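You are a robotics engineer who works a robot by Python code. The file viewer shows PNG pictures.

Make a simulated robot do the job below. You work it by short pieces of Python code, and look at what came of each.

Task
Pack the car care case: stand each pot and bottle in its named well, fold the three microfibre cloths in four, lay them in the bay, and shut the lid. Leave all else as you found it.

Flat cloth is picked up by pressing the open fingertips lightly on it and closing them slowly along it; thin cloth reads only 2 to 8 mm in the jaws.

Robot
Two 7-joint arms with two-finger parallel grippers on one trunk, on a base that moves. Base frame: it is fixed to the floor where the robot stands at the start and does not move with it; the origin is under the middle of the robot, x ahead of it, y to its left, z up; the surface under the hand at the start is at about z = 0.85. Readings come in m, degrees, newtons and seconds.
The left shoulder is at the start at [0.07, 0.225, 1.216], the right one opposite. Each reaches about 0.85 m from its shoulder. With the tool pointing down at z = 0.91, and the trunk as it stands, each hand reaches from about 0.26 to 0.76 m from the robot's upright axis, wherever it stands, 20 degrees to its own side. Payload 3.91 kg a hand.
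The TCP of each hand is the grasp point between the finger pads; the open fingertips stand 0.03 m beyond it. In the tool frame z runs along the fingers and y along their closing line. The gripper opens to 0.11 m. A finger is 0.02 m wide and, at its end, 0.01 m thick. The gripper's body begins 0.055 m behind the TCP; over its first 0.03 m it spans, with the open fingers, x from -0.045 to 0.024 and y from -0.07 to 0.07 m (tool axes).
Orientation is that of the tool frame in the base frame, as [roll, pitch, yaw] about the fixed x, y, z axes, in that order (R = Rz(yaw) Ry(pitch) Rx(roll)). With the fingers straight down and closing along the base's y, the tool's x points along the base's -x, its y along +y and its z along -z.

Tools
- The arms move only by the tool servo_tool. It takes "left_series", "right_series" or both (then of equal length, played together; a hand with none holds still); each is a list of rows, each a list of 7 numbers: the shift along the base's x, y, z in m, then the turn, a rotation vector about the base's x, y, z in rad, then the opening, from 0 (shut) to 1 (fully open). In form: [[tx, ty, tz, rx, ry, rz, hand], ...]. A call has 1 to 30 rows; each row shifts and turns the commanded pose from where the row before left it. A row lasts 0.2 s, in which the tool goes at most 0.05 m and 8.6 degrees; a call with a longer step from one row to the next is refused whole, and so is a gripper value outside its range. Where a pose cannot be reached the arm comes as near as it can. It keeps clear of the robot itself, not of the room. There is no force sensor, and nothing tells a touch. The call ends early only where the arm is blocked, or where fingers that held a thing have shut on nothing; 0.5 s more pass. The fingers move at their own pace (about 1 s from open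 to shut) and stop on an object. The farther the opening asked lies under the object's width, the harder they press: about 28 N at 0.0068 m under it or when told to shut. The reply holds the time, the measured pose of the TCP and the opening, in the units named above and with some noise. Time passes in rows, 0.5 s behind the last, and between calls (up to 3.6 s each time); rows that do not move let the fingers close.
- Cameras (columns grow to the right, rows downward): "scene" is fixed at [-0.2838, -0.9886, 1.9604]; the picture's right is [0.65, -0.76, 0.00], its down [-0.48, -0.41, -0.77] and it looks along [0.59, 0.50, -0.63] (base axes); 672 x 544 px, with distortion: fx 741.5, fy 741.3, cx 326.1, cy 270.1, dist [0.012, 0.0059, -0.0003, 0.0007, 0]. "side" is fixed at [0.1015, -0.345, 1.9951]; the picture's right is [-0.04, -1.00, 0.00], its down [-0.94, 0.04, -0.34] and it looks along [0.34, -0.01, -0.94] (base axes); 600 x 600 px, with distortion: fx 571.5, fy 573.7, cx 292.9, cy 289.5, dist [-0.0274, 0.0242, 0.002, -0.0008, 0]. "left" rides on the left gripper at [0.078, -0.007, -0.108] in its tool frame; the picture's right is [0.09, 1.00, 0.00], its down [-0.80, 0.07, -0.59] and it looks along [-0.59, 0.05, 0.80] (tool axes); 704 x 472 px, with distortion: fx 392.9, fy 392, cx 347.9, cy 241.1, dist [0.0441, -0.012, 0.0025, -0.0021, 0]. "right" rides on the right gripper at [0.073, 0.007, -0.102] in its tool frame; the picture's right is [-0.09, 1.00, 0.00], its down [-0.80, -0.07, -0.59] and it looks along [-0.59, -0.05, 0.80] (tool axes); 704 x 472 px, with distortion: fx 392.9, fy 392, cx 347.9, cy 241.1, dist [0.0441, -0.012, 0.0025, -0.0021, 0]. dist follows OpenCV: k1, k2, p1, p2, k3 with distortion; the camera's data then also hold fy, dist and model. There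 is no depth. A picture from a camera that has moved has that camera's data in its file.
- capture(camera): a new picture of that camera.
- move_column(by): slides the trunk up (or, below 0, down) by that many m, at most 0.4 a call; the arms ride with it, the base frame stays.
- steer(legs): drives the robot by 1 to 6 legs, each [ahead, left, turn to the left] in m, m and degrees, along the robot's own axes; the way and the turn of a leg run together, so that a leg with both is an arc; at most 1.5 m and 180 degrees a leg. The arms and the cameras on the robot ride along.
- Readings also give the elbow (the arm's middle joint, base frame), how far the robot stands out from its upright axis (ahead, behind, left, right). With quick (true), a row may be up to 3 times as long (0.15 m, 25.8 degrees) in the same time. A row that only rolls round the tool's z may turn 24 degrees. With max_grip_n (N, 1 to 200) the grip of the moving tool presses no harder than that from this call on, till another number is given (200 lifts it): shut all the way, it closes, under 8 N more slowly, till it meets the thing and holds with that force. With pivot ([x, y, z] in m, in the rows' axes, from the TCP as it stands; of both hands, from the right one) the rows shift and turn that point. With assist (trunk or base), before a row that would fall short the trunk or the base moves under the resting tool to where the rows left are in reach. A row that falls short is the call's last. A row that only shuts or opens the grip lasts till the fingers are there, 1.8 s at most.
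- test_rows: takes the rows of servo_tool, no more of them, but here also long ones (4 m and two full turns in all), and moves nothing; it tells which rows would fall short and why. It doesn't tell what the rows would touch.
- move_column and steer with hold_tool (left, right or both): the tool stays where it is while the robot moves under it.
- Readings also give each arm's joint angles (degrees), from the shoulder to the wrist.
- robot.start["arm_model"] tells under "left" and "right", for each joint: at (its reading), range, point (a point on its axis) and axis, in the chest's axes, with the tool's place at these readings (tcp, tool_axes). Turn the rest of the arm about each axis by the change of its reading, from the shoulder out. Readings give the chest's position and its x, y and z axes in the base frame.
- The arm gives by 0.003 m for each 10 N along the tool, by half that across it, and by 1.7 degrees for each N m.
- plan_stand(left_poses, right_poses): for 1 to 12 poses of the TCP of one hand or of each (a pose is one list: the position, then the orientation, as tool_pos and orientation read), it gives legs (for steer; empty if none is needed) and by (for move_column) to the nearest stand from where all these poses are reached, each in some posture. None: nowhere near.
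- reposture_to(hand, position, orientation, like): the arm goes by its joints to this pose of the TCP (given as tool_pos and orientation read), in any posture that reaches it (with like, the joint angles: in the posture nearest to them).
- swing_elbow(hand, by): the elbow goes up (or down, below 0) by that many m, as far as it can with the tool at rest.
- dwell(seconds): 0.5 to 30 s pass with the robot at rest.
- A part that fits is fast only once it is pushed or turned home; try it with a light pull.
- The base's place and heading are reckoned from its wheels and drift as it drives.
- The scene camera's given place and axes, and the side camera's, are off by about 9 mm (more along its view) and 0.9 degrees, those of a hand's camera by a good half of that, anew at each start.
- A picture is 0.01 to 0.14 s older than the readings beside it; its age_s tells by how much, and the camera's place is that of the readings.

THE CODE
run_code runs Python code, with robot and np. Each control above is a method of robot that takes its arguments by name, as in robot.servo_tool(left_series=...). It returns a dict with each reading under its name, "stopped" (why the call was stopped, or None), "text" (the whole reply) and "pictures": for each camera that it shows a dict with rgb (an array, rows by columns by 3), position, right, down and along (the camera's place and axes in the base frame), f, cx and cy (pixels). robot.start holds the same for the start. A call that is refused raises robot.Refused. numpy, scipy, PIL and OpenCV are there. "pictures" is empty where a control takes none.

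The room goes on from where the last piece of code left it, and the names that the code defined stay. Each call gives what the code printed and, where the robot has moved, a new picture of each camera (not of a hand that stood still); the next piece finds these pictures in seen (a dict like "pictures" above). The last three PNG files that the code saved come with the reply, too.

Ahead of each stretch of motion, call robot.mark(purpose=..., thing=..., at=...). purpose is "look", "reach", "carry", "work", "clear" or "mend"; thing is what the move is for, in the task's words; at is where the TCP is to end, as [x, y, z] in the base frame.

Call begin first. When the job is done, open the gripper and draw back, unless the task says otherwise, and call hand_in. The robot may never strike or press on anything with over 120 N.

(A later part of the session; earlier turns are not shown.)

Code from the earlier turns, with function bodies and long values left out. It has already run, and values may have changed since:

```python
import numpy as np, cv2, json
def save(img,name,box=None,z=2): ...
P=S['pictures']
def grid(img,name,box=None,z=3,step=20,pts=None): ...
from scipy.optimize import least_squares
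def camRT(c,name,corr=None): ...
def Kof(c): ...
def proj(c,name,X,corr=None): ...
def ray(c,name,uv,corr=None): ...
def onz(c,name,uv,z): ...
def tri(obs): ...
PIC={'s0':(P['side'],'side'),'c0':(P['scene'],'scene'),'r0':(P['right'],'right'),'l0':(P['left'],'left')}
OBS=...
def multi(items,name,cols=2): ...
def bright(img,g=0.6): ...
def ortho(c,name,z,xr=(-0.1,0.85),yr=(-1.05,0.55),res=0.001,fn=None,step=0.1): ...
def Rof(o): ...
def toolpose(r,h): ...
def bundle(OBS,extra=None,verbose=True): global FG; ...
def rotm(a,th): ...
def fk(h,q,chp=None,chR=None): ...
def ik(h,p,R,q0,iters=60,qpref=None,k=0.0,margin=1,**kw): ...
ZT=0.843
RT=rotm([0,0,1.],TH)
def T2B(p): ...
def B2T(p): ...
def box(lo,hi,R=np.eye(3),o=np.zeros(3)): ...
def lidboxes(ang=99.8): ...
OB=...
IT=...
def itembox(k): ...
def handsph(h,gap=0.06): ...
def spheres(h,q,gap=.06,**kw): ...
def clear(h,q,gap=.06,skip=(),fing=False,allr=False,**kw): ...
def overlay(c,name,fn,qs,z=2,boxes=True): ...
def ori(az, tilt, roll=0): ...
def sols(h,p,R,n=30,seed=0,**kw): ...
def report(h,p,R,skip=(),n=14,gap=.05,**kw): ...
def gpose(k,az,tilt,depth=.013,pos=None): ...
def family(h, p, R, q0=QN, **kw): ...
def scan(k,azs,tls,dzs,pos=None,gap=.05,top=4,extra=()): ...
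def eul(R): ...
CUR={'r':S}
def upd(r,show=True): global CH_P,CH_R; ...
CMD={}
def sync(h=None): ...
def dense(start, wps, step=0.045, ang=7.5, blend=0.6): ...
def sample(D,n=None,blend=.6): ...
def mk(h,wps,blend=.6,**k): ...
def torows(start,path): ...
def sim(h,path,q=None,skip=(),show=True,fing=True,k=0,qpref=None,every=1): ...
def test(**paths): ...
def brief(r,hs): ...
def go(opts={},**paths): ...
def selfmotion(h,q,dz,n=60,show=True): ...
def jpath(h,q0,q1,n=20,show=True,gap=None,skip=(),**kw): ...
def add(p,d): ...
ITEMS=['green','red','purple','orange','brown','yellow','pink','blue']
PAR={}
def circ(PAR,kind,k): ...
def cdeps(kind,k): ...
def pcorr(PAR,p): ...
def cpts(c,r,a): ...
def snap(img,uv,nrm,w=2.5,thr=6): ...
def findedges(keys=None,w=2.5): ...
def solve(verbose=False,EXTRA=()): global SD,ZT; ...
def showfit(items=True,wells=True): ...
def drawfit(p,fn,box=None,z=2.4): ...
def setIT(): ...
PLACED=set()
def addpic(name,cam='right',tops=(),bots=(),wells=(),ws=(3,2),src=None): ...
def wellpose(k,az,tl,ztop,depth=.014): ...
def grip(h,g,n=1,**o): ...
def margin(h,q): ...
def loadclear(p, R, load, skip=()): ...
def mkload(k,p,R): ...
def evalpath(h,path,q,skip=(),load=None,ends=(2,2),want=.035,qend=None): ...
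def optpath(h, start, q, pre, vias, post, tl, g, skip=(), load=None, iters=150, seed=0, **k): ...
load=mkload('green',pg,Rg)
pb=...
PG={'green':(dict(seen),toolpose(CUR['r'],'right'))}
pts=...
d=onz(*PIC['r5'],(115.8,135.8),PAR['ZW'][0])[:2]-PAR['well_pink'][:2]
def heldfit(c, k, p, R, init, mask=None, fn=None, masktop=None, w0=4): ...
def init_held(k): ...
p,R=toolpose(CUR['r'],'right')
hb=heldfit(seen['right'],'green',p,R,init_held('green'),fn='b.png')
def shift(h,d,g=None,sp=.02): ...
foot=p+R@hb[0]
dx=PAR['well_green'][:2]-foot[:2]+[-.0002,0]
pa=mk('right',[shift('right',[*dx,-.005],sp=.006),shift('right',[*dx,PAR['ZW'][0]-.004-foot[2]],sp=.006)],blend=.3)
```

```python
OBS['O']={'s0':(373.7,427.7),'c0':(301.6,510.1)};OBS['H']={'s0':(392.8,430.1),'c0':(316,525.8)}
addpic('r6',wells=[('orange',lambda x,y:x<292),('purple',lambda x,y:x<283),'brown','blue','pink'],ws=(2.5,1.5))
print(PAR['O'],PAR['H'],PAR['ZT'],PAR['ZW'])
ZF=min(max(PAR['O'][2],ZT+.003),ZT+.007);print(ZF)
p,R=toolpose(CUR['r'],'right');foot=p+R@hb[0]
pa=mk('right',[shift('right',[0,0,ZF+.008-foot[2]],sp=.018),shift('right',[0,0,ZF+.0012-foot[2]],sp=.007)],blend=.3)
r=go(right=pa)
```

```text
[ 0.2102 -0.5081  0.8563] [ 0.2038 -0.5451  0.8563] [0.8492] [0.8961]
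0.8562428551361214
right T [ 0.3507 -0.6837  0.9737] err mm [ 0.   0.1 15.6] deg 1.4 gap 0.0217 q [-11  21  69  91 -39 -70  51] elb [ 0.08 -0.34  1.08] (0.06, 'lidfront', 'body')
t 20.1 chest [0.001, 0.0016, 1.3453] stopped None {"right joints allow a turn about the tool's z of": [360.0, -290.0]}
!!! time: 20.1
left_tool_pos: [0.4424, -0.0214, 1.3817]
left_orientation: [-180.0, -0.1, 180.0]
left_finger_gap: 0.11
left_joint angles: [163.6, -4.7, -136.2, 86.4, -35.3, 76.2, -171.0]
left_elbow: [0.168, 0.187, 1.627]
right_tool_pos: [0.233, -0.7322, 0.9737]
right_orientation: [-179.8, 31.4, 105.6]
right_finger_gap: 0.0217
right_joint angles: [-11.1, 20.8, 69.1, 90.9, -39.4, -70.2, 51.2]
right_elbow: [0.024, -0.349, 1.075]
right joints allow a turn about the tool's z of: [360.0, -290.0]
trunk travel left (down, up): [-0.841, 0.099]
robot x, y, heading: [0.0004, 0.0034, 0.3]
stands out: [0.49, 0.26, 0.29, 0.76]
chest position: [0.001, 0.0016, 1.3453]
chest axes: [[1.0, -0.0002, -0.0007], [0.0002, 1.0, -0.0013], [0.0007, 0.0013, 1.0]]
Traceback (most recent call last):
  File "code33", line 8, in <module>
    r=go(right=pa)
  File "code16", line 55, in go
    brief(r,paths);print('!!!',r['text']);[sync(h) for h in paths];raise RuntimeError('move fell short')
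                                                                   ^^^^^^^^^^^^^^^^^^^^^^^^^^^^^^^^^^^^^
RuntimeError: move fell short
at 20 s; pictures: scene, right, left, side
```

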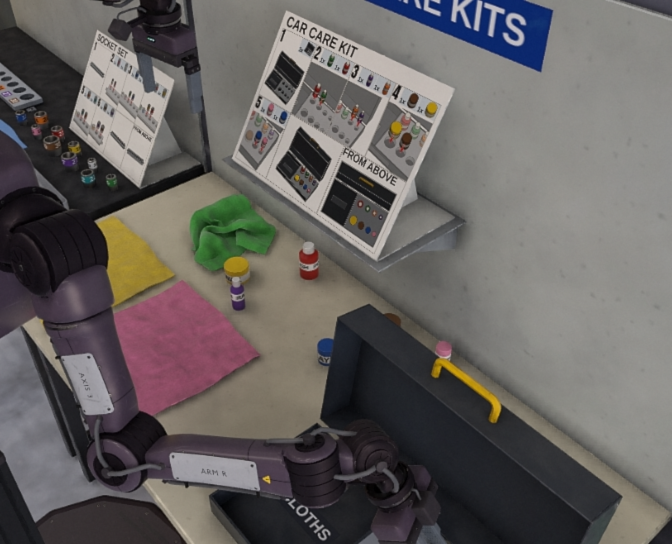

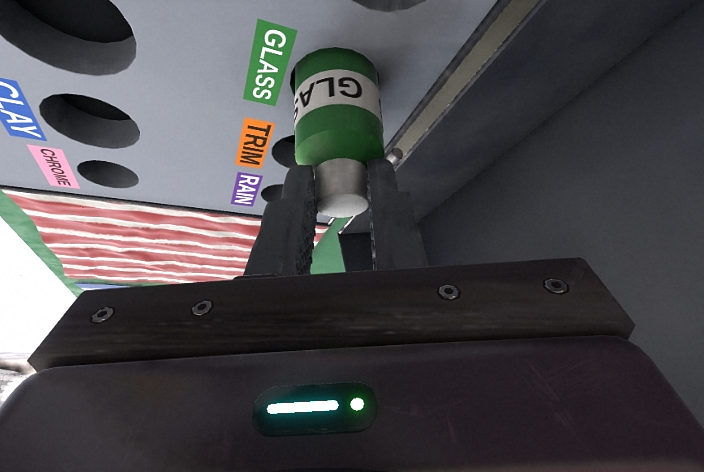

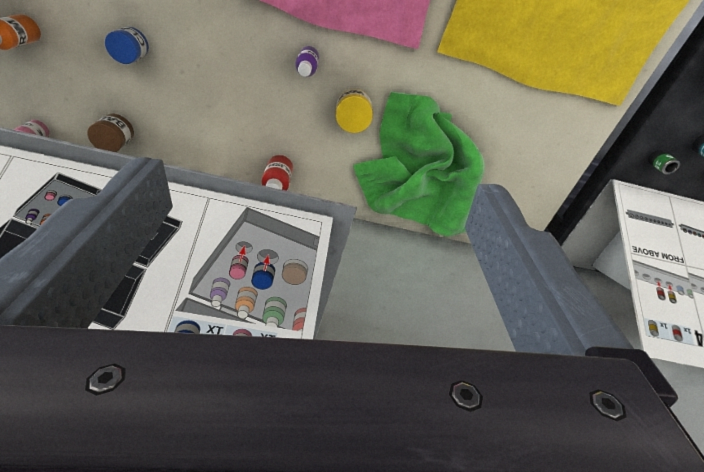

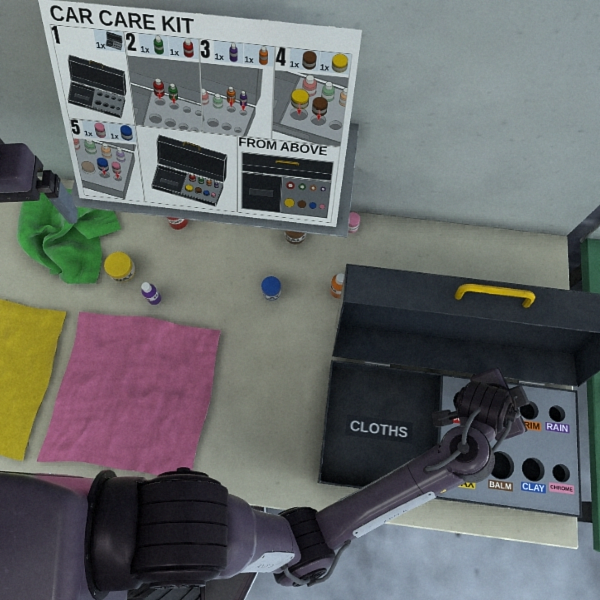

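```python
cmd_old=pa[-1]
robot.mark(purpose='carry',thing='green GLASS bottle',at=(cmd_old[0]+[0,0,.015]).tolist())
r=upd(robot.servo_tool(right_series=[[0,0,.007,0,0,0,0],[0,0,.006,0,0,0,0]]),False)
CMD['right']=[cmd_old[0]+[0,0,.013],cmd_old[1],0.];brief(r,['right'])
```

```text
right T [ 0.3511 -0.6845  0.974 ] err mm [ 0.3 -0.8  2.9] deg 0.3 gap 0.0217 q [ -9  20  70  91 -41 -72  51] elb [ 0.09 -0.34  1.07] (0.058, 'lidfront', 'body')
t 20.8 chest [0.0029, -0.0025, 1.3447] stopped None {"right joints allow a turn about the tool's z of": [360.0, -290.0]}
at 21 s; pictures: scene, left, side
```

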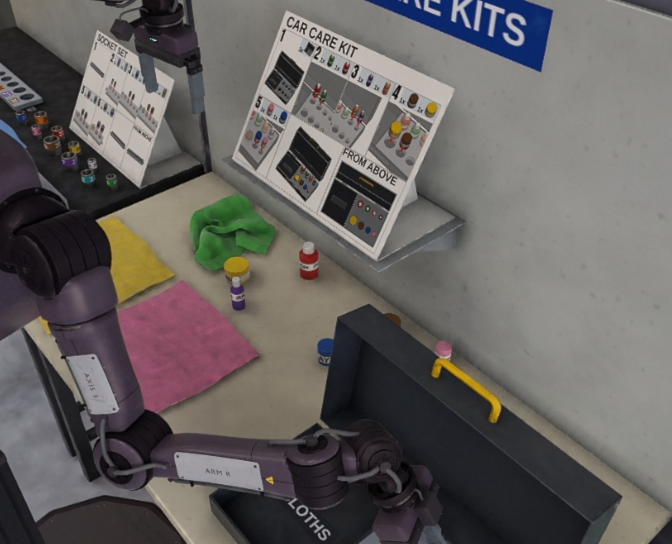

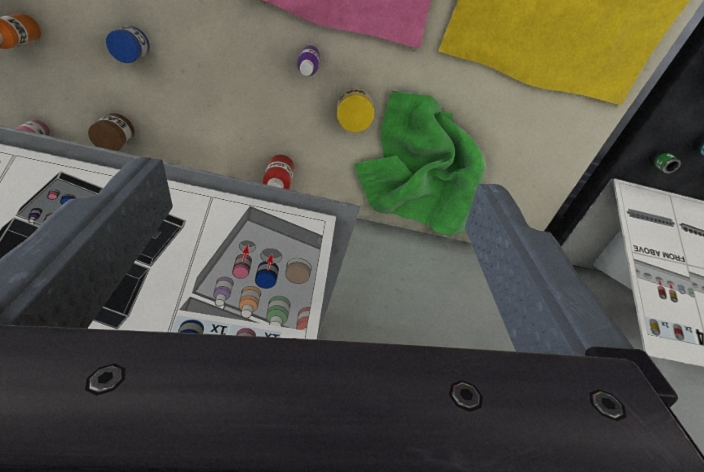

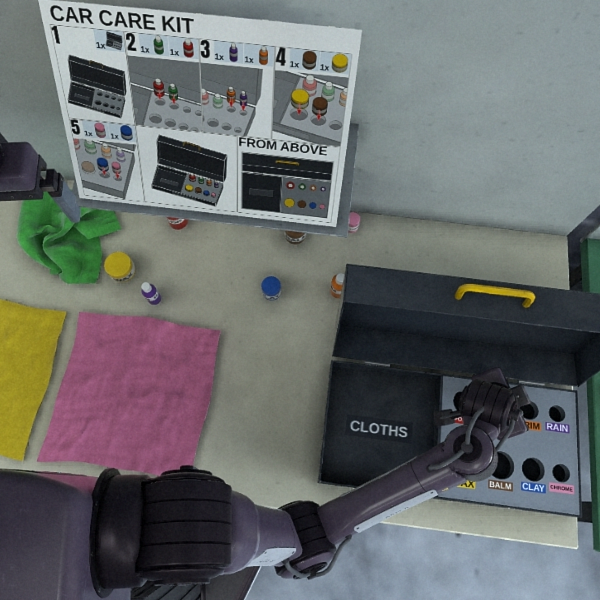

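```python
ZFW=0.876
def placed(k):
    H=PAR[k][2]-ZT;PLACED.add(k);IT[k]=[*PAR['well_'+k][:2],ZFW+H,PAR['rad_'+k][1]]
placed('green')
def itembox(k):
    x,y,z,r=IT[k];return (np.array([x,y,(z+ZT)/2]),RT,np.array([r*.9,r*.9,(z-ZT)/2]))
def evalpath(h,path,q,skip=(),load=None,ends=(2,2),want=.035,qend=None,skipend=()):
    q=np.array(q,float);c=0;wc=(9,);wm=99;n=len(path)
    for i,(p,R,g) in enumerate(path):
        q0=q;q,e=ik(h,p,R,q,iters=8);mid=ends[0]<=i<n-ends[1]
        cl=clear(h,q,max(g*.11,.03),skip if mid else tuple(skip)+tuple(skipend),mid);m=margin(h,q).min()
        if load is not None and mid:
            lc=loadclear(p,R,load,skip);cl=min(cl,(round(lc[0]+.012,3),)+lc[1:])
        c+=max(0,want-cl[0])**2*3e4+max(0,9-m)**2*.05+e*500+np.abs(q-q0).max()**2*.001+max(0,3-q[1])**2*.01;wc=min(wc,cl);wm=min(wm,m)
    if qend is not None: c+=qend(q)
    return c+n*.5,wc,round(float(wm),1),q
def opt(h,q,build,V,sg,iters=200,seed=0,**k):
    rs=np.random.RandomState(seed);V=np.array(V,float);sg=np.array(sg,float)
    best=evalpath(h,build(V),q,**k)
    for it in range(iters):
        W=V+rs.randn(len(V))*sg*(rs.rand(len(V))<.35)*(1 if it<iters*.6 else .4)
        e=evalpath(h,build(W),q,**k)
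        if e[0]<best[0]:best=e;V=W
    print('V',V.round(3).tolist(),'cost %.1f'%best[0],best[1],'joint margin',best[2],'q end',best[3].round())
    return build(V),best[3],V
def via(v,g): return (T2B(v[:3]),ori(v[3],v[4]),g)
SV=[.02,.025,.012,9,5]
def pickbuild(k,start,gopen,depth,pre,tlmax=55,app=.03):
    def b(V):
        pg,Rg=gpose(k,V[0],min(V[1],tlmax),depth)
        return sample(dense(start,list(pre)+[via(V[i:i+5],gopen) for i in range(2,len(V),5)]+[(pg-Rg[:,2]*app+[0,0,.006],Rg,gopen),(pg,Rg,gopen,.02)]))
    return b
st=[CMD['right'][0]+[0,0,.003],CMD['right'][1],.42]
pre=[(st[0]-st[1][:,2]*.03+[0,0,.01],st[1],.45,.03)]
bld=pickbuild('red',st,.47,.014,pre,52)
pa,qe,V=opt('right',CUR['r']['right_joint angles'],bld,[25,50,.335,-.42,1.02,-70,30,.41,-.22,1.0,-25,35,.55,-.085,.98,20,45],[5,3]+SV*3,iters=300,skipend=('red','green'),ends=(3,4))
sim('right',pa,skip=('red',),every=2)
```

```text
V [22.463, 52.661, 0.348, -0.48, 0.992, -58.603, 34.48, 0.355, -0.294, 0.953, 6.061, 39.781, 0.528, -0.058, 0.95, 20.5, 60.405] cost 15.6 (0.033, 'lidL', 'finger') joint margin 8.4 q end [ 13.   0. -11.  82.  -5. -42.   4.]
0 [ 0.35  -0.682  0.978] [ -9  21  71  91 -42 -73  51] elb [ 0.09 -0.34  1.07] (0.001, 'green', 'finger') 
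2 [ 0.345 -0.647  1.006] [ -4  15  74 101 -48 -80  51] elb [ 0.11 -0.31  1.06] (0.025, 'green', 'finger') 
4 [ 0.346 -0.562  1.   ] [-13   3  66 117 -46 -79  57] elb [ 0.05 -0.26  1.05] (0.055, 'lidfront', 'body') 
6 [ 0.348 -0.481  0.991] [-32   3  50 128 -36 -73  67] elb [-0.03 -0.27  1.08] (0.061, 'lidL', 'body') 
8 [ 0.349 -0.435  0.983] [-43   5  43 133 -33 -63  64] elb [-0.08 -0.28  1.12] (0.047, 'lidL', 'body') 
10 [ 0.351 -0.392  0.974] [-51   8  38 135 -29 -52  57] elb [-0.1  -0.3   1.14] (0.033, 'lidL', 'finger') 
12 [ 0.353 -0.35   0.965] [-55   9  34 136 -28 -43  48] elb [-0.11 -0.31  1.16] (0.042, 'bayL', 'finger') 
14 [ 0.355 -0.307  0.956] [-56  12  30 135 -30 -36  40] elb [-0.11 -0.32  1.17] (0.044, 'bayL', 'finger') 
16 [ 0.391 -0.245  0.953] [-49  13  19 133 -22 -37  28] elb [-0.09 -0.32  1.14] (0.07, 'lidL', 'body') 
18 [ 0.443 -0.174  0.951] [-38  11   5 127 -10 -38  15] elb [-0.05 -0.3   1.1 ] (0.072, 'blue', 'finger') 
20 [ 0.495 -0.102  0.95 ] [-26   8  -6 117  -3 -35   6] elb [ 0.   -0.27  1.07] (0.06, 'table', 'cam') 
22 [ 0.56  -0.048  0.955] [-11   5 -11 106  -2 -37   3] elb [ 0.07 -0.24  1.05] (0.039, 'purple', 'finger') 
24 [ 0.636 -0.022  0.966] [  7   2 -10  92  -6 -45   4] elb [ 0.16 -0.21  1.05] (0.036, 'shelf', 'j6') 
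26 [ 0.664 -0.011  0.948] [ 13   1 -10  82  -5 -42   4] elb [ 0.19 -0.2   1.06] (0.038, 'purple', 'cam') 
27 [ 0.666 -0.01   0.946] [ 13   0 -11  82  -5 -42   4] elb [ 0.19 -0.2   1.06] (0.037, 'purple', 'cam')
at 21 s; pictures: none, as the robot has not moved
```

```python
V[-1]=53;V[-3]=.955;pa=bld(V);print(evalpath('right',pa,CUR['r']['right_joint angles'],skipend=('red','green'),ends=(3,4))[1:])
robot.mark(purpose='clear',thing='green GLASS bottle',at=pre[0][0].tolist())
go(right=[[st[0],st[1],0.],[st[0],st[1],.42]])
test(right=pa)
robot.mark(purpose='reach',thing='red POLISH bottle',at=pa[-1][0].tolist())
r=go(right=pa)
```

```text
((0.031, 'shelf', 'j6'), 8.4, array([ 13.4845,   2.77  , -12.8237,  81.5389,  -5.7627, -41.817 ,   7.6069]))
right T [ 0.3503 -0.6838  0.975 ] err mm [-0.4  0.1  0.9] deg 0.3 gap 0.0465 q [ -9  20  71  92 -42 -72  51] elb [ 0.09 -0.34  1.07] (0.058, 'lidfront', 'body')
t 21.7 chest [0.003, -0.0031, 1.345] stopped None {"right joints allow a turn about the tool's z of": [360.0, -290.0]}
test: every row is in reach
right T [ 0.6665 -0.01    0.947 ] err mm [ 0.3 -0.2  0.8] deg 0.2 gap 0.0505 q [ 12   1 -11  83  -6 -42   5] elb [ 0.19 -0.2   1.06] (0.037, 'purple', 'cam')
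t 28.2 chest [0.0048, -0.0008, 1.3452] stopped None {"right joints allow a turn about the tool's z of": [20.0, -310.0]}
at 28 s; pictures: scene, right, side
```

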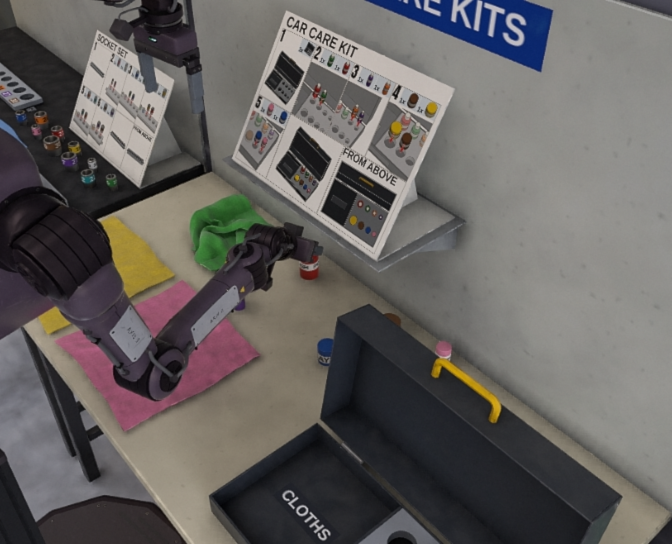

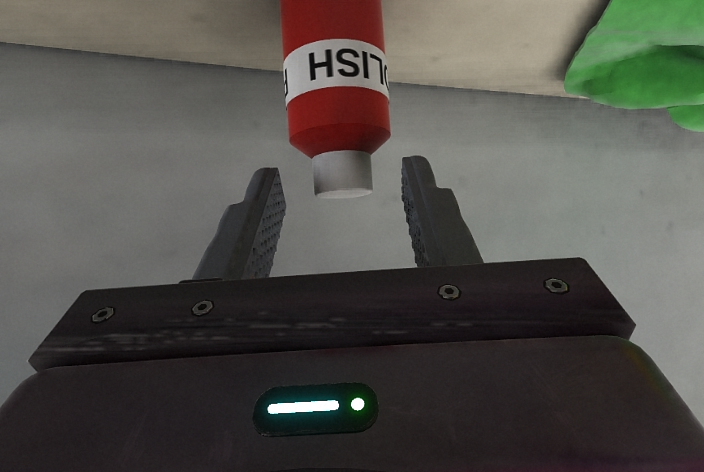

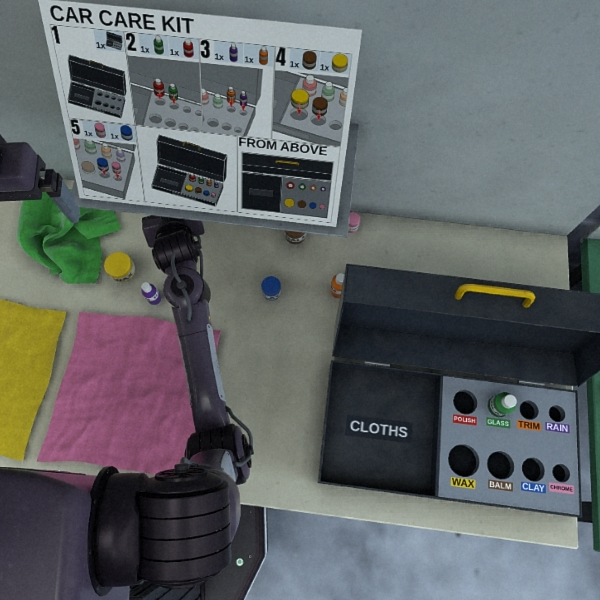

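```python
OB['table']=box([.125,-.86,.80],[.77,.54,ZT])
addpic('r7',tops=['red'],ws=(3,2));print(PAR['red'],SD['red'],PAR['rad_red'],PAR['pic_r7']);drawfit('r7','a.png',(270,0,420,220),6)
pg,Rg=CMD['right'][:2];print('cap in tool',(PAR['red']-pg)@Rg)
r=grip('right',0,max_grip_n=24);c=robot.capture(camera='right')
PG['red']=(c['pictures'],toolpose(c,'right'))
def placepose(k,az,zfoot,b=None):
    p,R=PG[k][1];b0,ax=init_held(k) if b is None else b
    a0=np.degrees(np.arctan2(*(B2T(-R[:,0])[[1,0]])));Rn=rotm([0,0,1.],np.radians(az-a0))@R
    return np.r_[PAR['well_'+k][:2],zfoot]-Rn@b0,Rn
def carrybuild(k,start,pre,tl,hov=.010):
    def b(V):
        pw,Rw=placepose(k,V[0],PAR['ZW'][0]+hov)
        return sample(dense(start,list(pre)+[via([*V[i:i+4],tl],0) for i in range(1,len(V),4)]+[(pw+[0,0,.012],Rw,0),(pw,Rw,0,.02)]))
    return b
load=mkload('red',pg,Rg)
bld=carrybuild('red',CMD['right'],[(pg+T2B([-.008,-.003,.012]),Rg,0,.025)],52)
pb,qe,V=opt('right',CUR['r']['right_joint angles'],bld,[-60,.54,-.075,.975,20,.38,-.25,1.0,-20,.335,-.45,1.02,-60],[6]+SV[:4]*3,iters=300,skip=('red',),load=load,ends=(3,4))
sim('right',pb,skip=('red',),every=2);test(right=pb)
```

```text
[ 0.6798 -0.114   0.9337] [0.0008 0.0004 0.0006] [0.0126 0.0213] [-0.0001  0.0001 -0.0001 -0.0001 -0.0002  0.0002]
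cap in tool [-0.0056  0.0001  0.0274]
right T [ 0.6663 -0.0102  0.9469] err mm [ 0.1 -0.3  0.7] deg 0.3 gap 0.0242 q [ 12   1 -11  83  -6 -42   5] elb [ 0.19 -0.2   1.06] (0.038, 'purple', 'cam')
t 29.8 chest [0.0049, -0.0009, 1.3452] stopped None {"right joints allow a turn about the tool's z of": [20.0, -310.0]}
Traceback (most recent call last):
  File "code37", line 6, in <module>
    PG['red']=(c['pictures'],toolpose(c,'right'))
                             ~~~~~~~~^^^^^^^^^^^
  File "code6", line 3, in toolpose
    def toolpose(r,h): return np.array(r[h+'_tool_pos'],float),Rof(r[h+'_orientation'])
                                       ~^^^^^^^^^^^^^^^
KeyError: 'right_tool_pos'
at 30 s; pictures: scene, right, side, a.png
```

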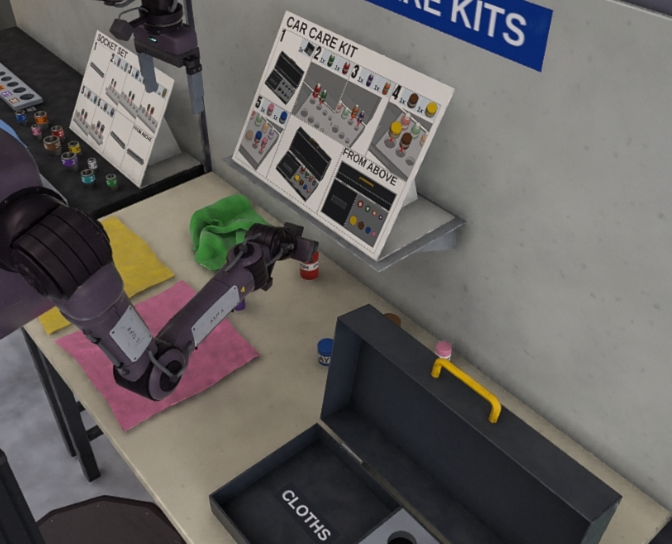

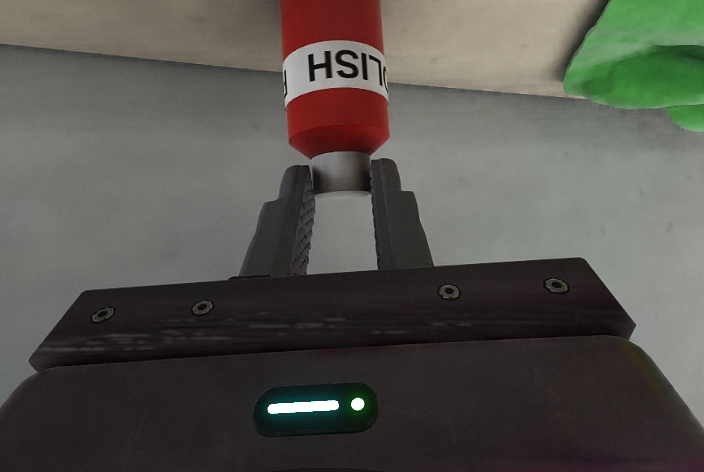

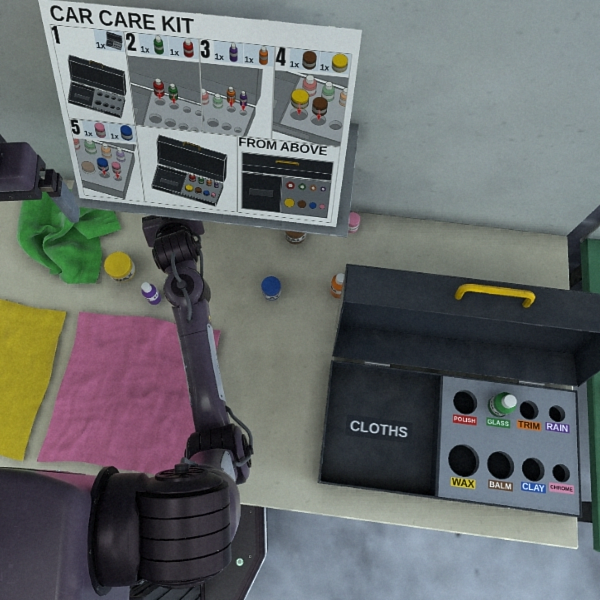

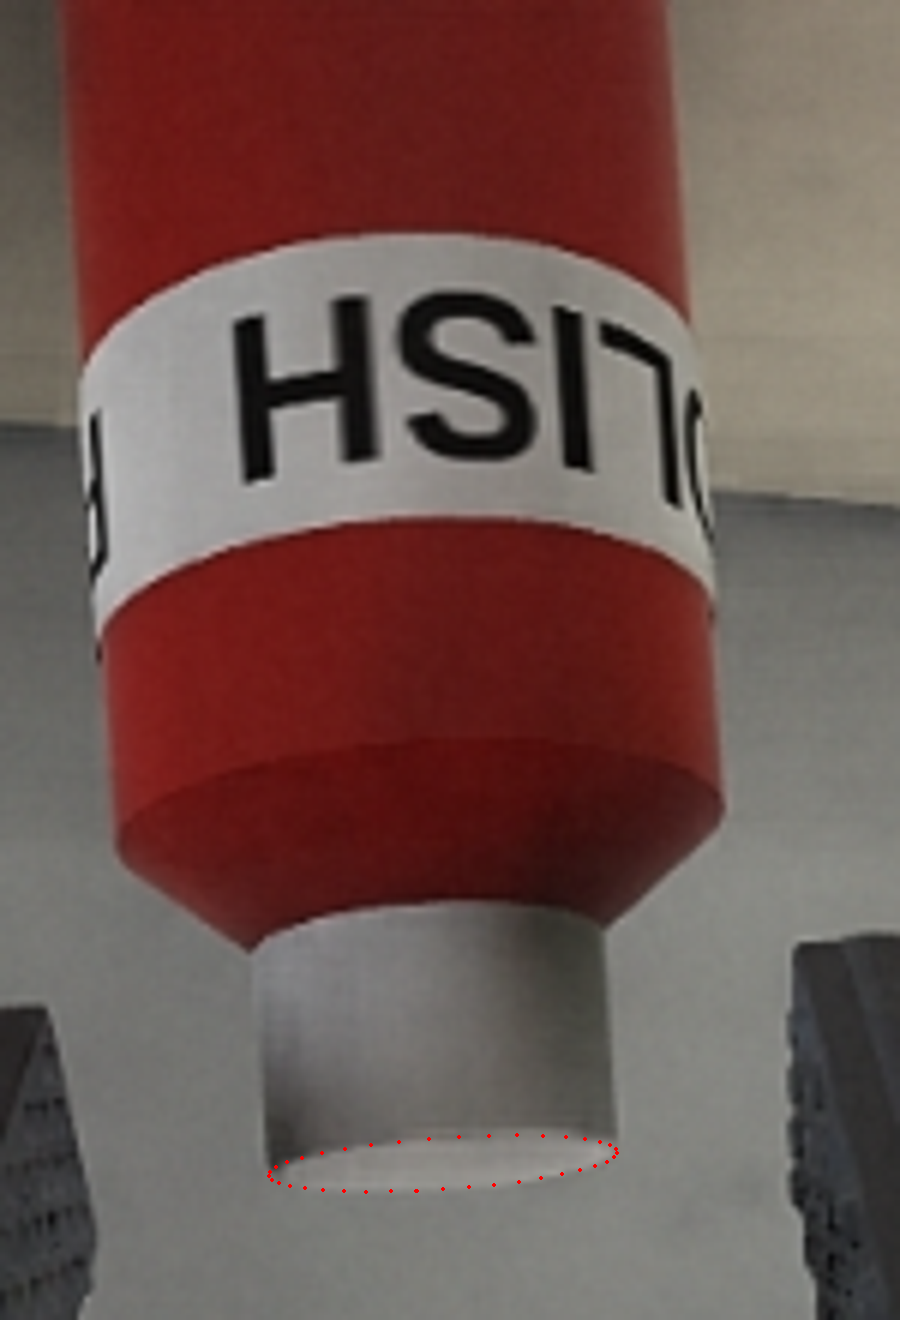

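```python
def gpose(k,az,tilt,depth=.013,pos=None,xoff=None):
    R=ori(az,tilt);top=np.array(IT[k][:3]) if pos is None else np.array(pos);t=np.radians(tilt)
    # the item's axis leaves the fingertip edge at tool x=xe; lowest finger corner is depth under the top
    xe=min(.008,depth*np.sin(t)/2+.003) if xoff is None else xoff
    e=top-[0,0,depth-(.0097-xe)*np.sin(t)]
    return e-R@np.array([xe,0,.0298]),R
pg2,_=gpose('red',V[0],52,.0138);print(B2T(pg2-CMD['right'][0]),(PAR['red']-pg2)@Rg)
robot.mark(purpose='mend',thing='red POLISH bottle',at=pg2.tolist())
grip('right',.31);go(right=mk('right',[(pg2,Rg,.31,.01)],blend=.2))
c0=robot.capture(camera='right')['pictures'];r=grip('right',0,max_grip_n=24)
PG['red']=(robot.capture(camera='right')['pictures'],toolpose(r,'right'))
addpic('r8',tops=['red'],ws=(3,2),src=c0);print(PAR['red'],SD['red'])
pg=pg2
def placepose(k,az,zfoot,b=None):
    p,R=PG[k][1];b0,ax=init_held(k) if b is None else b
    a0=np.degrees(np.arctan2(*(B2T(-R[:,0])[[1,0]])));Rn=rotm([0,0,1.],np.radians(az-a0))@R
    return np.r_[PAR['well_'+k][:2],zfoot]-Rn@b0,Rn
def carrybuild(k,start,pre,tl,hov=.010):
    def b(V):
        pw,Rw=placepose(k,V[0],PAR['ZW'][0]+hov)
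        return sample(dense(start,list(pre)+[via([*V[i:i+4],tl],0) for i in range(1,len(V),4)]+[(pw+[0,0,.012],Rw,0),(pw,Rw,0,.02)]))
    return b
load=mkload('red',pg,Rg)
bld=carrybuild('red',CMD['right'],[(pg+T2B([-.008,-.003,.012]),Rg,0,.025)],52)
pb,qe,V=opt('right',CUR['r']['right_joint angles'],bld,[-60,.54,-.075,.975,20,.38,-.25,1.0,-20,.335,-.45,1.02,-60],[6]+SV[:4]*3,iters=300,skip=('red',),load=load,ends=(3,4))
sim('right',pb,skip=('red',),every=2);test(right=pb)
```

```text
[ 0.006   0.0026 -0.0003] [-0.0018 -0.      0.0221]
right T [ 0.6669 -0.0101  0.9469] err mm [ 0.7 -0.3  0.7] deg 0.4 gap 0.0344 q [ 12   1 -11  83  -6 -43   5] elb [ 0.19 -0.2   1.06] (0.037, 'purple', 'cam')
t 30.6 chest [0.0049, -0.0009, 1.3452] stopped None {"right joints allow a turn about the tool's z of": [20.0, -310.0]}
right T [ 0.672  -0.0073  0.9461] err mm [-0.1  0.1  0.3] deg 0.4 gap 0.0344 q [ 14   1 -11  81  -6 -42   5] elb [ 0.19 -0.2   1.06] (0.036, 'purple', 'cam')
t 31.3 chest [0.0051, -0.0008, 1.3452] stopped None {"right joints allow a turn about the tool's z of": [20.0, -310.0]}
right T [ 0.6717 -0.0077  0.9462] err mm [-0.5 -0.3  0.4] deg 0.3 gap 0.0245 q [ 14   1 -11  81  -6 -42   5] elb [ 0.19 -0.2   1.06] (0.036, 'purple', 'cam')
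t 32.4 chest [0.0049, -0.0009, 1.3452] stopped None {"right joints allow a turn about the tool's z of": [20.0, -310.0]}
[ 0.6799 -0.114   0.9337] [0.0008 0.0004 0.0005]
V [-69.091, 0.563, -0.086, 0.974, 6.407, 0.376, -0.278, 1.0, -34.213, 0.339, -0.458, 1.03, -63.237] cost 13.5 (0.034, 'bayL', 'load') joint margin 6.3 q end [-29.  10.  45. 114.  20. -59.  29.]
0 [ 0.67  -0.009  0.948] [ 13   1 -11  81  -5 -42   5] elb [ 0.2  -0.2   1.06] (0.037, 'purple', 'cam') 
2 [ 0.626 -0.039  0.964] [  4   3 -13  95   3 -47   5] elb [ 0.15 -0.22  1.05] (0.046, 'shelf', 'j6') 
4 [ 0.559 -0.092  0.974] [ -9   9 -18 111  23 -49   2] elb [ 0.09 -0.25  1.05] (0.077, 'purple', 'body') 
6 [ 0.498 -0.152  0.983] [-18  13 -22 121  45 -48  -4] elb [ 0.04 -0.28  1.06] (0.081, 'blue', 'finger') 
8 [ 0.439 -0.213  0.991] [-28  14 -22 129  62 -44  -9] elb [-0.   -0.29  1.08] (0.104, 'blue', 'finger') 
10 [ 0.383 -0.277  1.   ] [-37  13 -19 136  71 -40  -9] elb [-0.04 -0.3   1.1 ] (0.068, 'lidL', 'finger') 
12 [ 0.36  -0.356  1.013] [-40  14  -7 138  75 -46  -6] elb [-0.05 -0.31  1.11] (0.037, 'lidL', 'finger') 
14 [ 0.344 -0.44   1.026] [-38  15   7 135  77 -56  -3] elb [-0.04 -0.32  1.11] (0.054, 'lidL', 'body') 
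16 [ 0.344 -0.524  1.024] [-41  14  27 128  46 -63  21] elb [-0.05 -0.32  1.12] (0.06, 'lidfront', 'body') 
18 [ 0.348 -0.601  1.013] [-31   9  44 117  22 -60  28] elb [-0.02 -0.29  1.09] (0.058, 'lidfront', 'body') 
20 [ 0.349 -0.615  1.003] [-29  10  45 114  20 -59  29] elb [-0.01 -0.29  1.08] (0.045, 'green', 'finger') 
test: every row is in reach
at 32 s; pictures: scene, right, side
```

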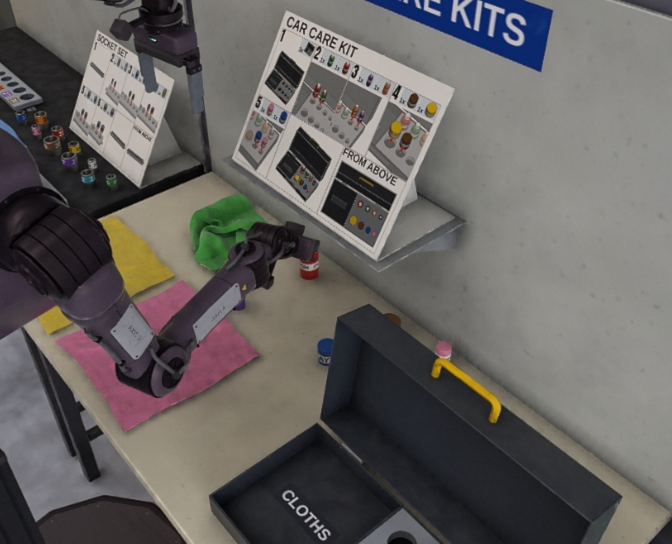

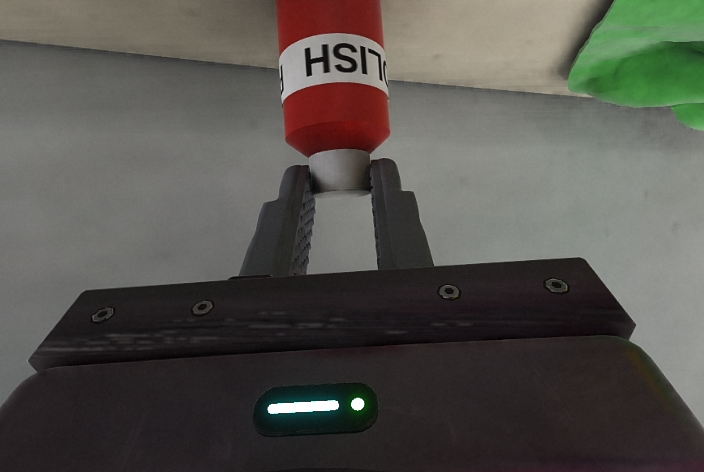

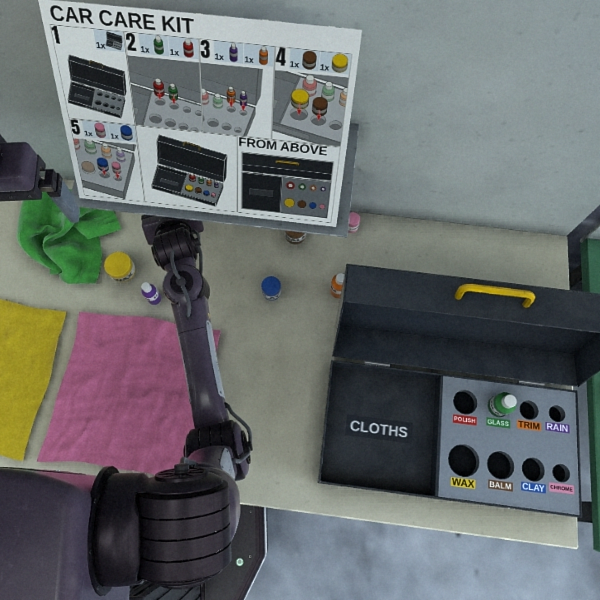

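```python
robot.mark(purpose='carry',thing='red POLISH bottle',at=(pb[-1][0]-[0,0,.03]).tolist())
r=go(right=pb)
c=robot.capture(camera='right')['pictures']['right']
pts=np.concatenate([proj(c,'right',cpts(*circ(PAR,'well',k),np.linspace(0,6.28,40))) for k in ITEMS])
grid(bright(c['rgb'],.7),'a.png',(0,0,460,220),3.6,0,pts)
A=PG['red'][0]['right']['rgb'];multi([(A,(260,0,420,220),4,10),(c['rgb'],(260,0,420,220),4,10)],'b.png')
```

```text
right T [ 0.3497 -0.6146  1.0031] err mm [ 0.5 -0.  -0.1] deg 0.3 gap 0.0245 q [-22   4  48 114  23 -57  17] elb [ 0.01 -0.26  1.06] (0.062, 'lidfront', 'body')
t 37.6 chest [0.0029, -0.0025, 1.3458] stopped None {"right joints allow a turn about the tool's z of": [80.0, -270.0]}
at 38 s; pictures: scene, right, side, a.png, b.png
```

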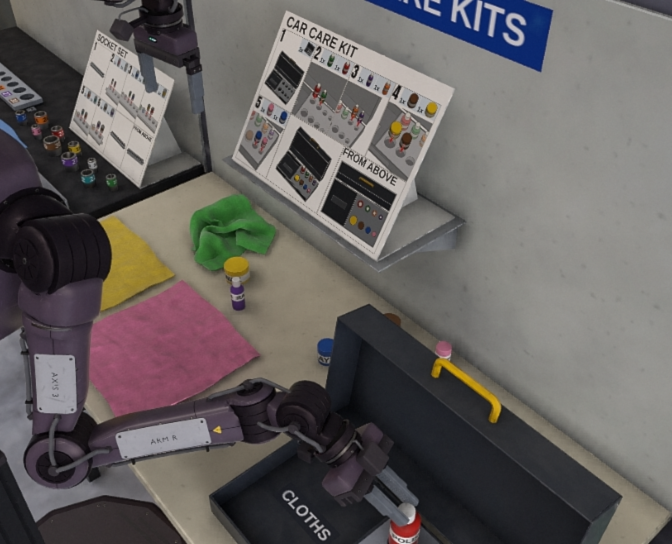

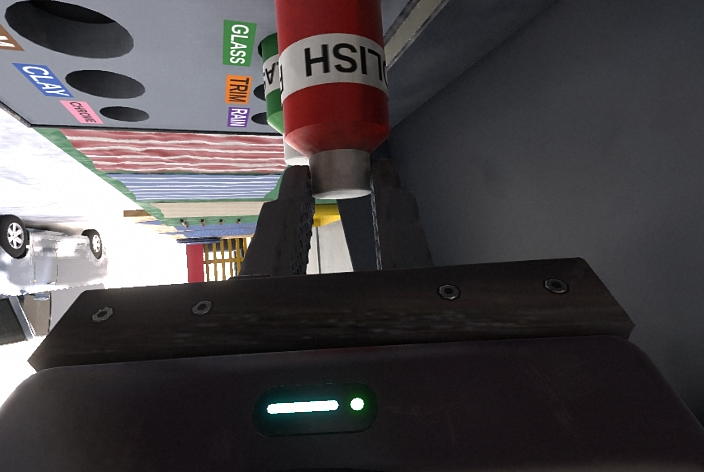

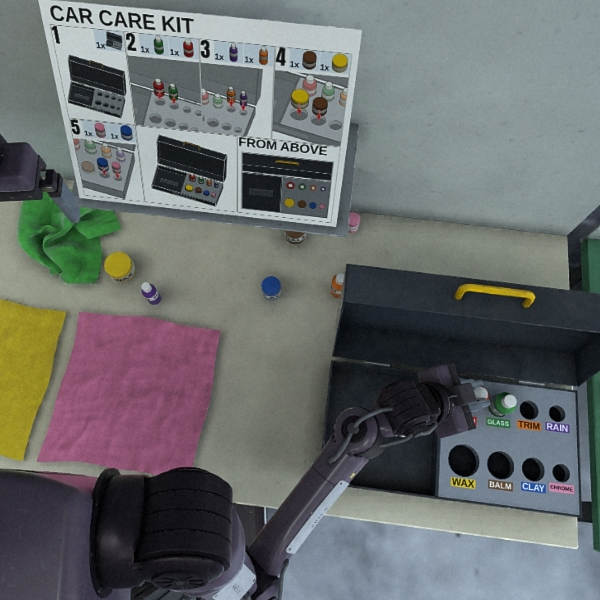

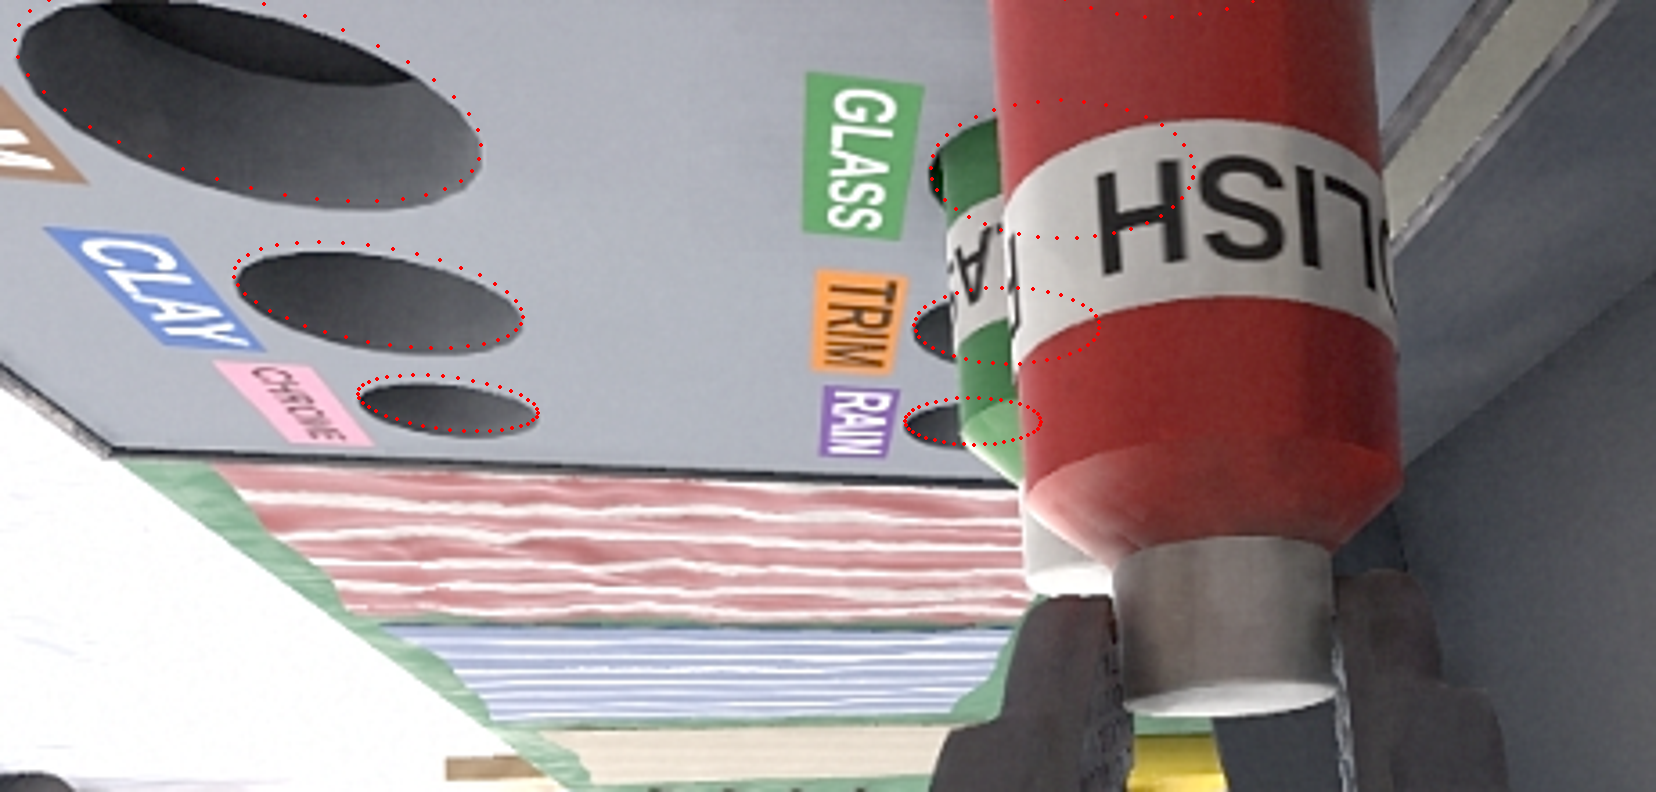

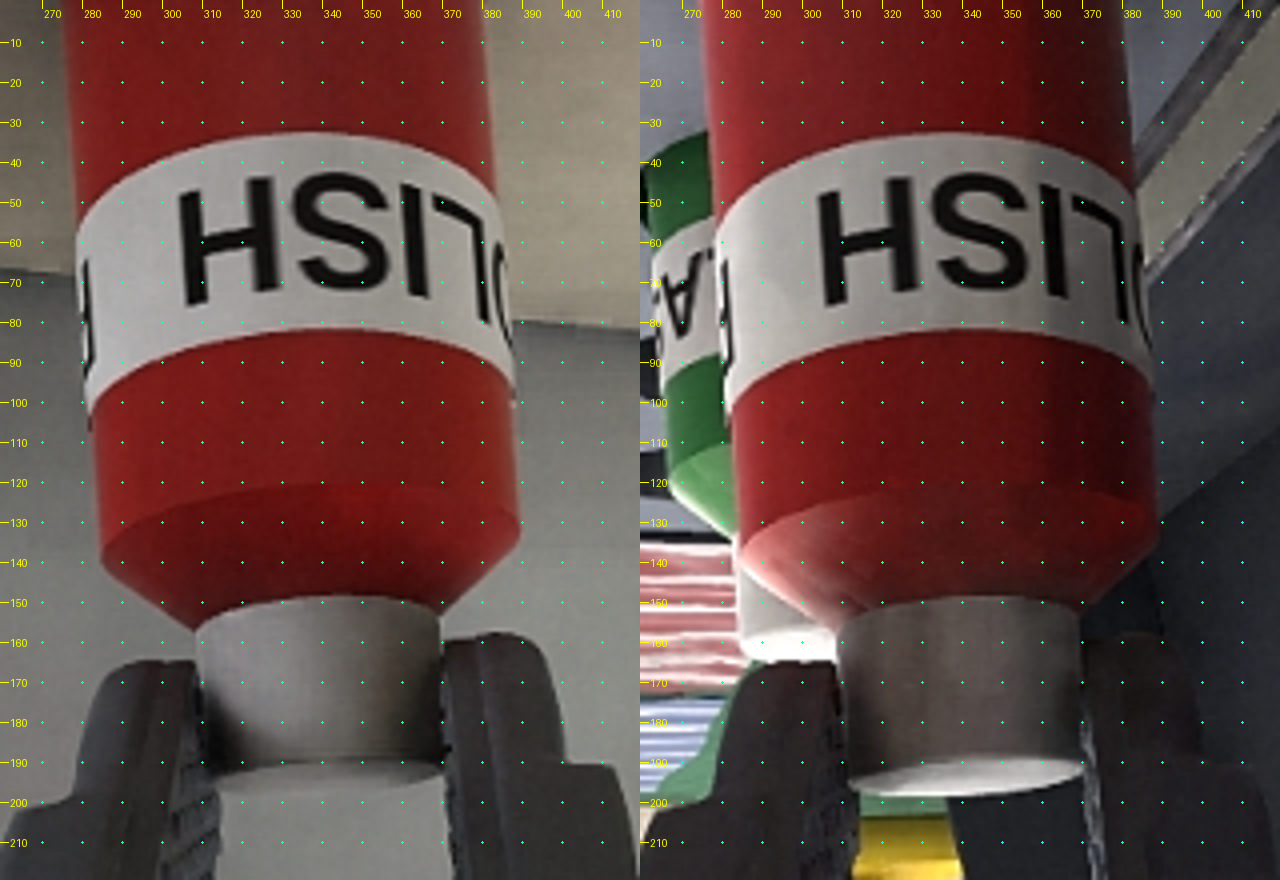

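```python
addpic('r9',wells=[('orange',lambda x,y:x<262),('purple',lambda x,y:x<264),'brown','blue','pink'],ws=(4,2.5,1.5))
showfit(items=False);print(PAR['pic_r9'],PAR['pic_r5'],PAR['pic_r8'],PAR['red'])
def imshift(a,b,box):
    f=lambda i:cv2.cvtColor(i[box[1]:box[3],box[0]:box[2]],cv2.COLOR_RGB2GRAY).astype(np.float32)
    w=np.eye(2,3,dtype=np.float32);cv2.findTransformECC(f(a),f(b),w,cv2.MOTION_TRANSLATION);return w[:,2]
print('case shift px',imshift(P['side']['rgb'],seen['side']['rgb'],(445,440,580,498)))
p,R=toolpose(CUR['r'],'right');b=init_held('red');foot=p+R@b[0];print(foot,PAR['well_red'],'tilt',np.degrees(np.arccos((R@b[1])[2])))
drawfit('r9','a.png',(0,0,460,220),3.6)
```

```text
scene [-1.5  0.9  6.7] [-0.92 -0.03  0.58]
side [-0.2 -5.9 -6.3] [-0.46  0.09  0.33]
left [11.6 -2.4 12.5] [ 0.03 -0.54  0.19]
right [  3.3   5.  -19. ] [-0.13 -0.06  0.01]
ZT [0.8494] [0.0006] ZW [0.8969] [0.0007] FG [0.0098 0.0555 0.0296]
green well [ 0.2358 -0.745   0.0206] [0.4 0.8 0.2]
red well [ 0.2467 -0.6823  0.0227] [0.6 0.7 0.3]
purple well [ 0.2166 -0.8556  0.0156] [0.5 1.1 0.2]
orange well [ 0.2257 -0.8028  0.018 ] [0.5 0.9 0.2]
brown well [ 0.1286 -0.7319  0.0251] [0.5 0.7 0.1]
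yellow well [ 0.1402 -0.6641  0.0288] [0.5 0.7 0.2]
pink well [ 0.1094 -0.8424  0.0161] [0.6 1.  0.1]
blue well [ 0.1183 -0.7915  0.0211] [0.5 0.9 0.1]
[ 0.0001 -0.0003 -0.0002  0.0008 -0.0001  0.0013] [ 0.0001  0.0001  0.     -0.0002  0.0001  0.0006] [-0.      0.     -0.0001 -0.0006 -0.     -0.0002] [ 0.6797 -0.1141  0.9338]
case shift px [0.0218 0.0051]
[ 0.2473 -0.6825  0.9063] [ 0.2467 -0.6823  0.0227] tilt 0.061703582651774926
at 38 s; pictures: a.png
```

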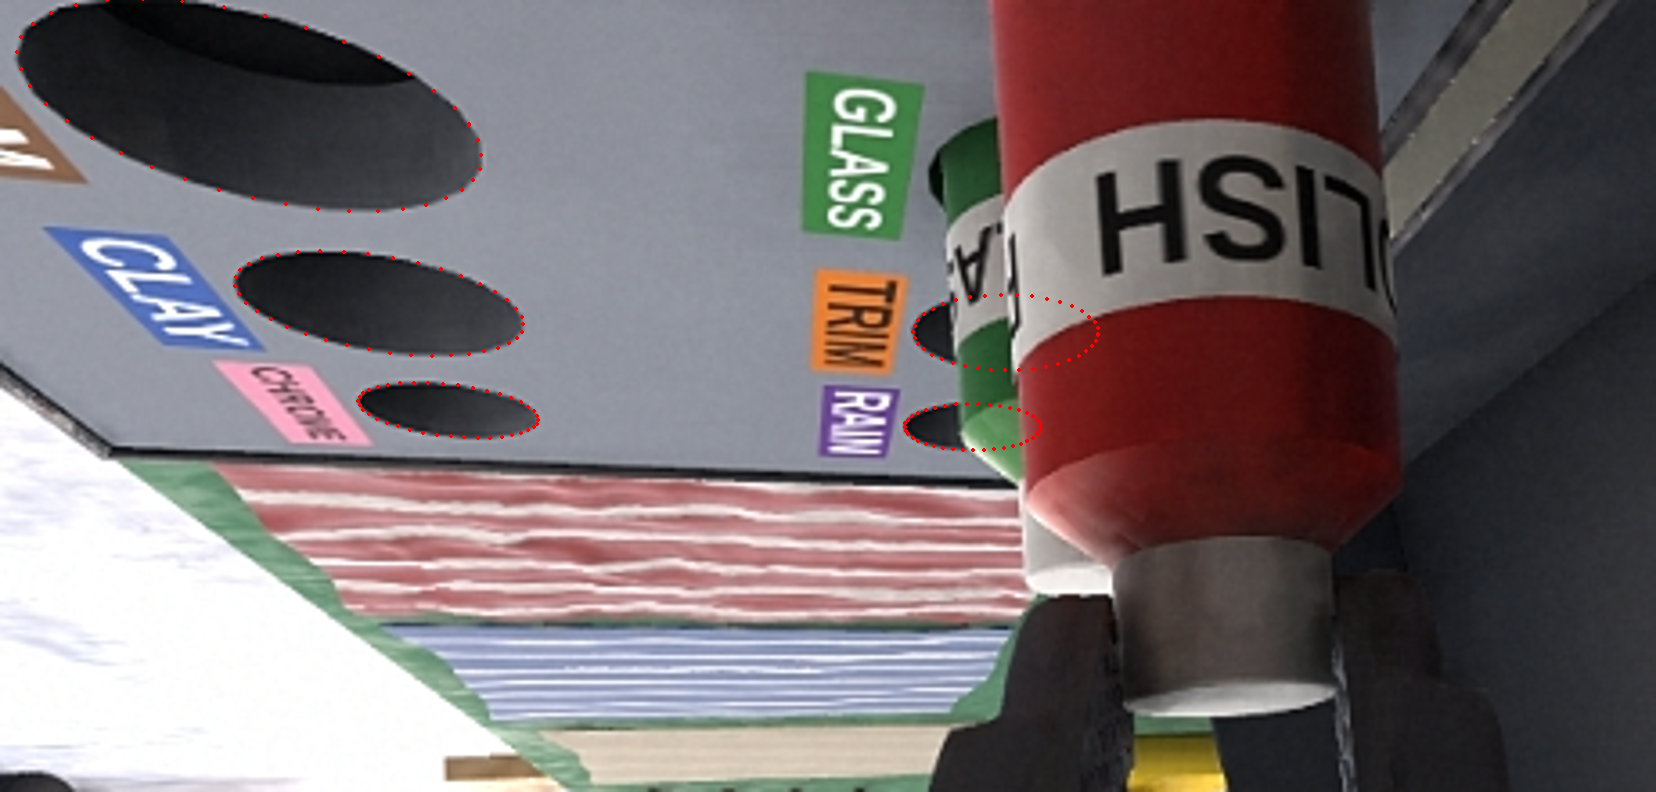

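```python
def insert(k,b,extra=(0,0)):
    p,R=toolpose(CUR['r'],'right');foot=p+R@b[0];dx=PAR['well_'+k][:2]-foot[:2]+extra;zw=PAR['ZW'][0];ez=p[2]-CMD['right'][0][2]
    r=go(right=mk('right',[shift('right',[*dx,-.004],sp=.007),shift('right',[*dx,zw-.005-foot[2]],sp=.007)],blend=.3))
    p,R=toolpose(r,'right')
    if p[2]-CMD['right'][0][2]-ez>.0016: print('CAUGHT?');return False
    foot=p+R@b[0];go(right=mk('right',[shift('right',[0,0,zw-.0195-foot[2]],sp=.007)],blend=.3));return True
ok=insert('red',b)
```

```text
right T [ 0.3493 -0.6139  0.9887] err mm [ 0.8  0.6 -0.2] deg 0.3 gap 0.0245 q [-22   3  47 112  23 -55  17] elb [ 0.01 -0.26  1.06] (0.069, 'lidfront', 'body')
t 38.7 chest [0.0031, -0.0027, 1.3458] stopped None {"right joints allow a turn about the tool's z of": [70.0, -270.0]}
right T [ 0.349  -0.6147  0.9756] err mm [ 0.4 -0.2  1.1] deg 0.2 gap 0.0245 q [-22   3  47 110  23 -52  18] elb [ 0.01 -0.26  1.06] (0.077, 'lidfront', 'body')
t 39.7 chest [0.0029, -0.0024, 1.3458] stopped None {"right joints allow a turn about the tool's z of": [70.0, -270.0]}
at 40 s; pictures: scene, right, side
```

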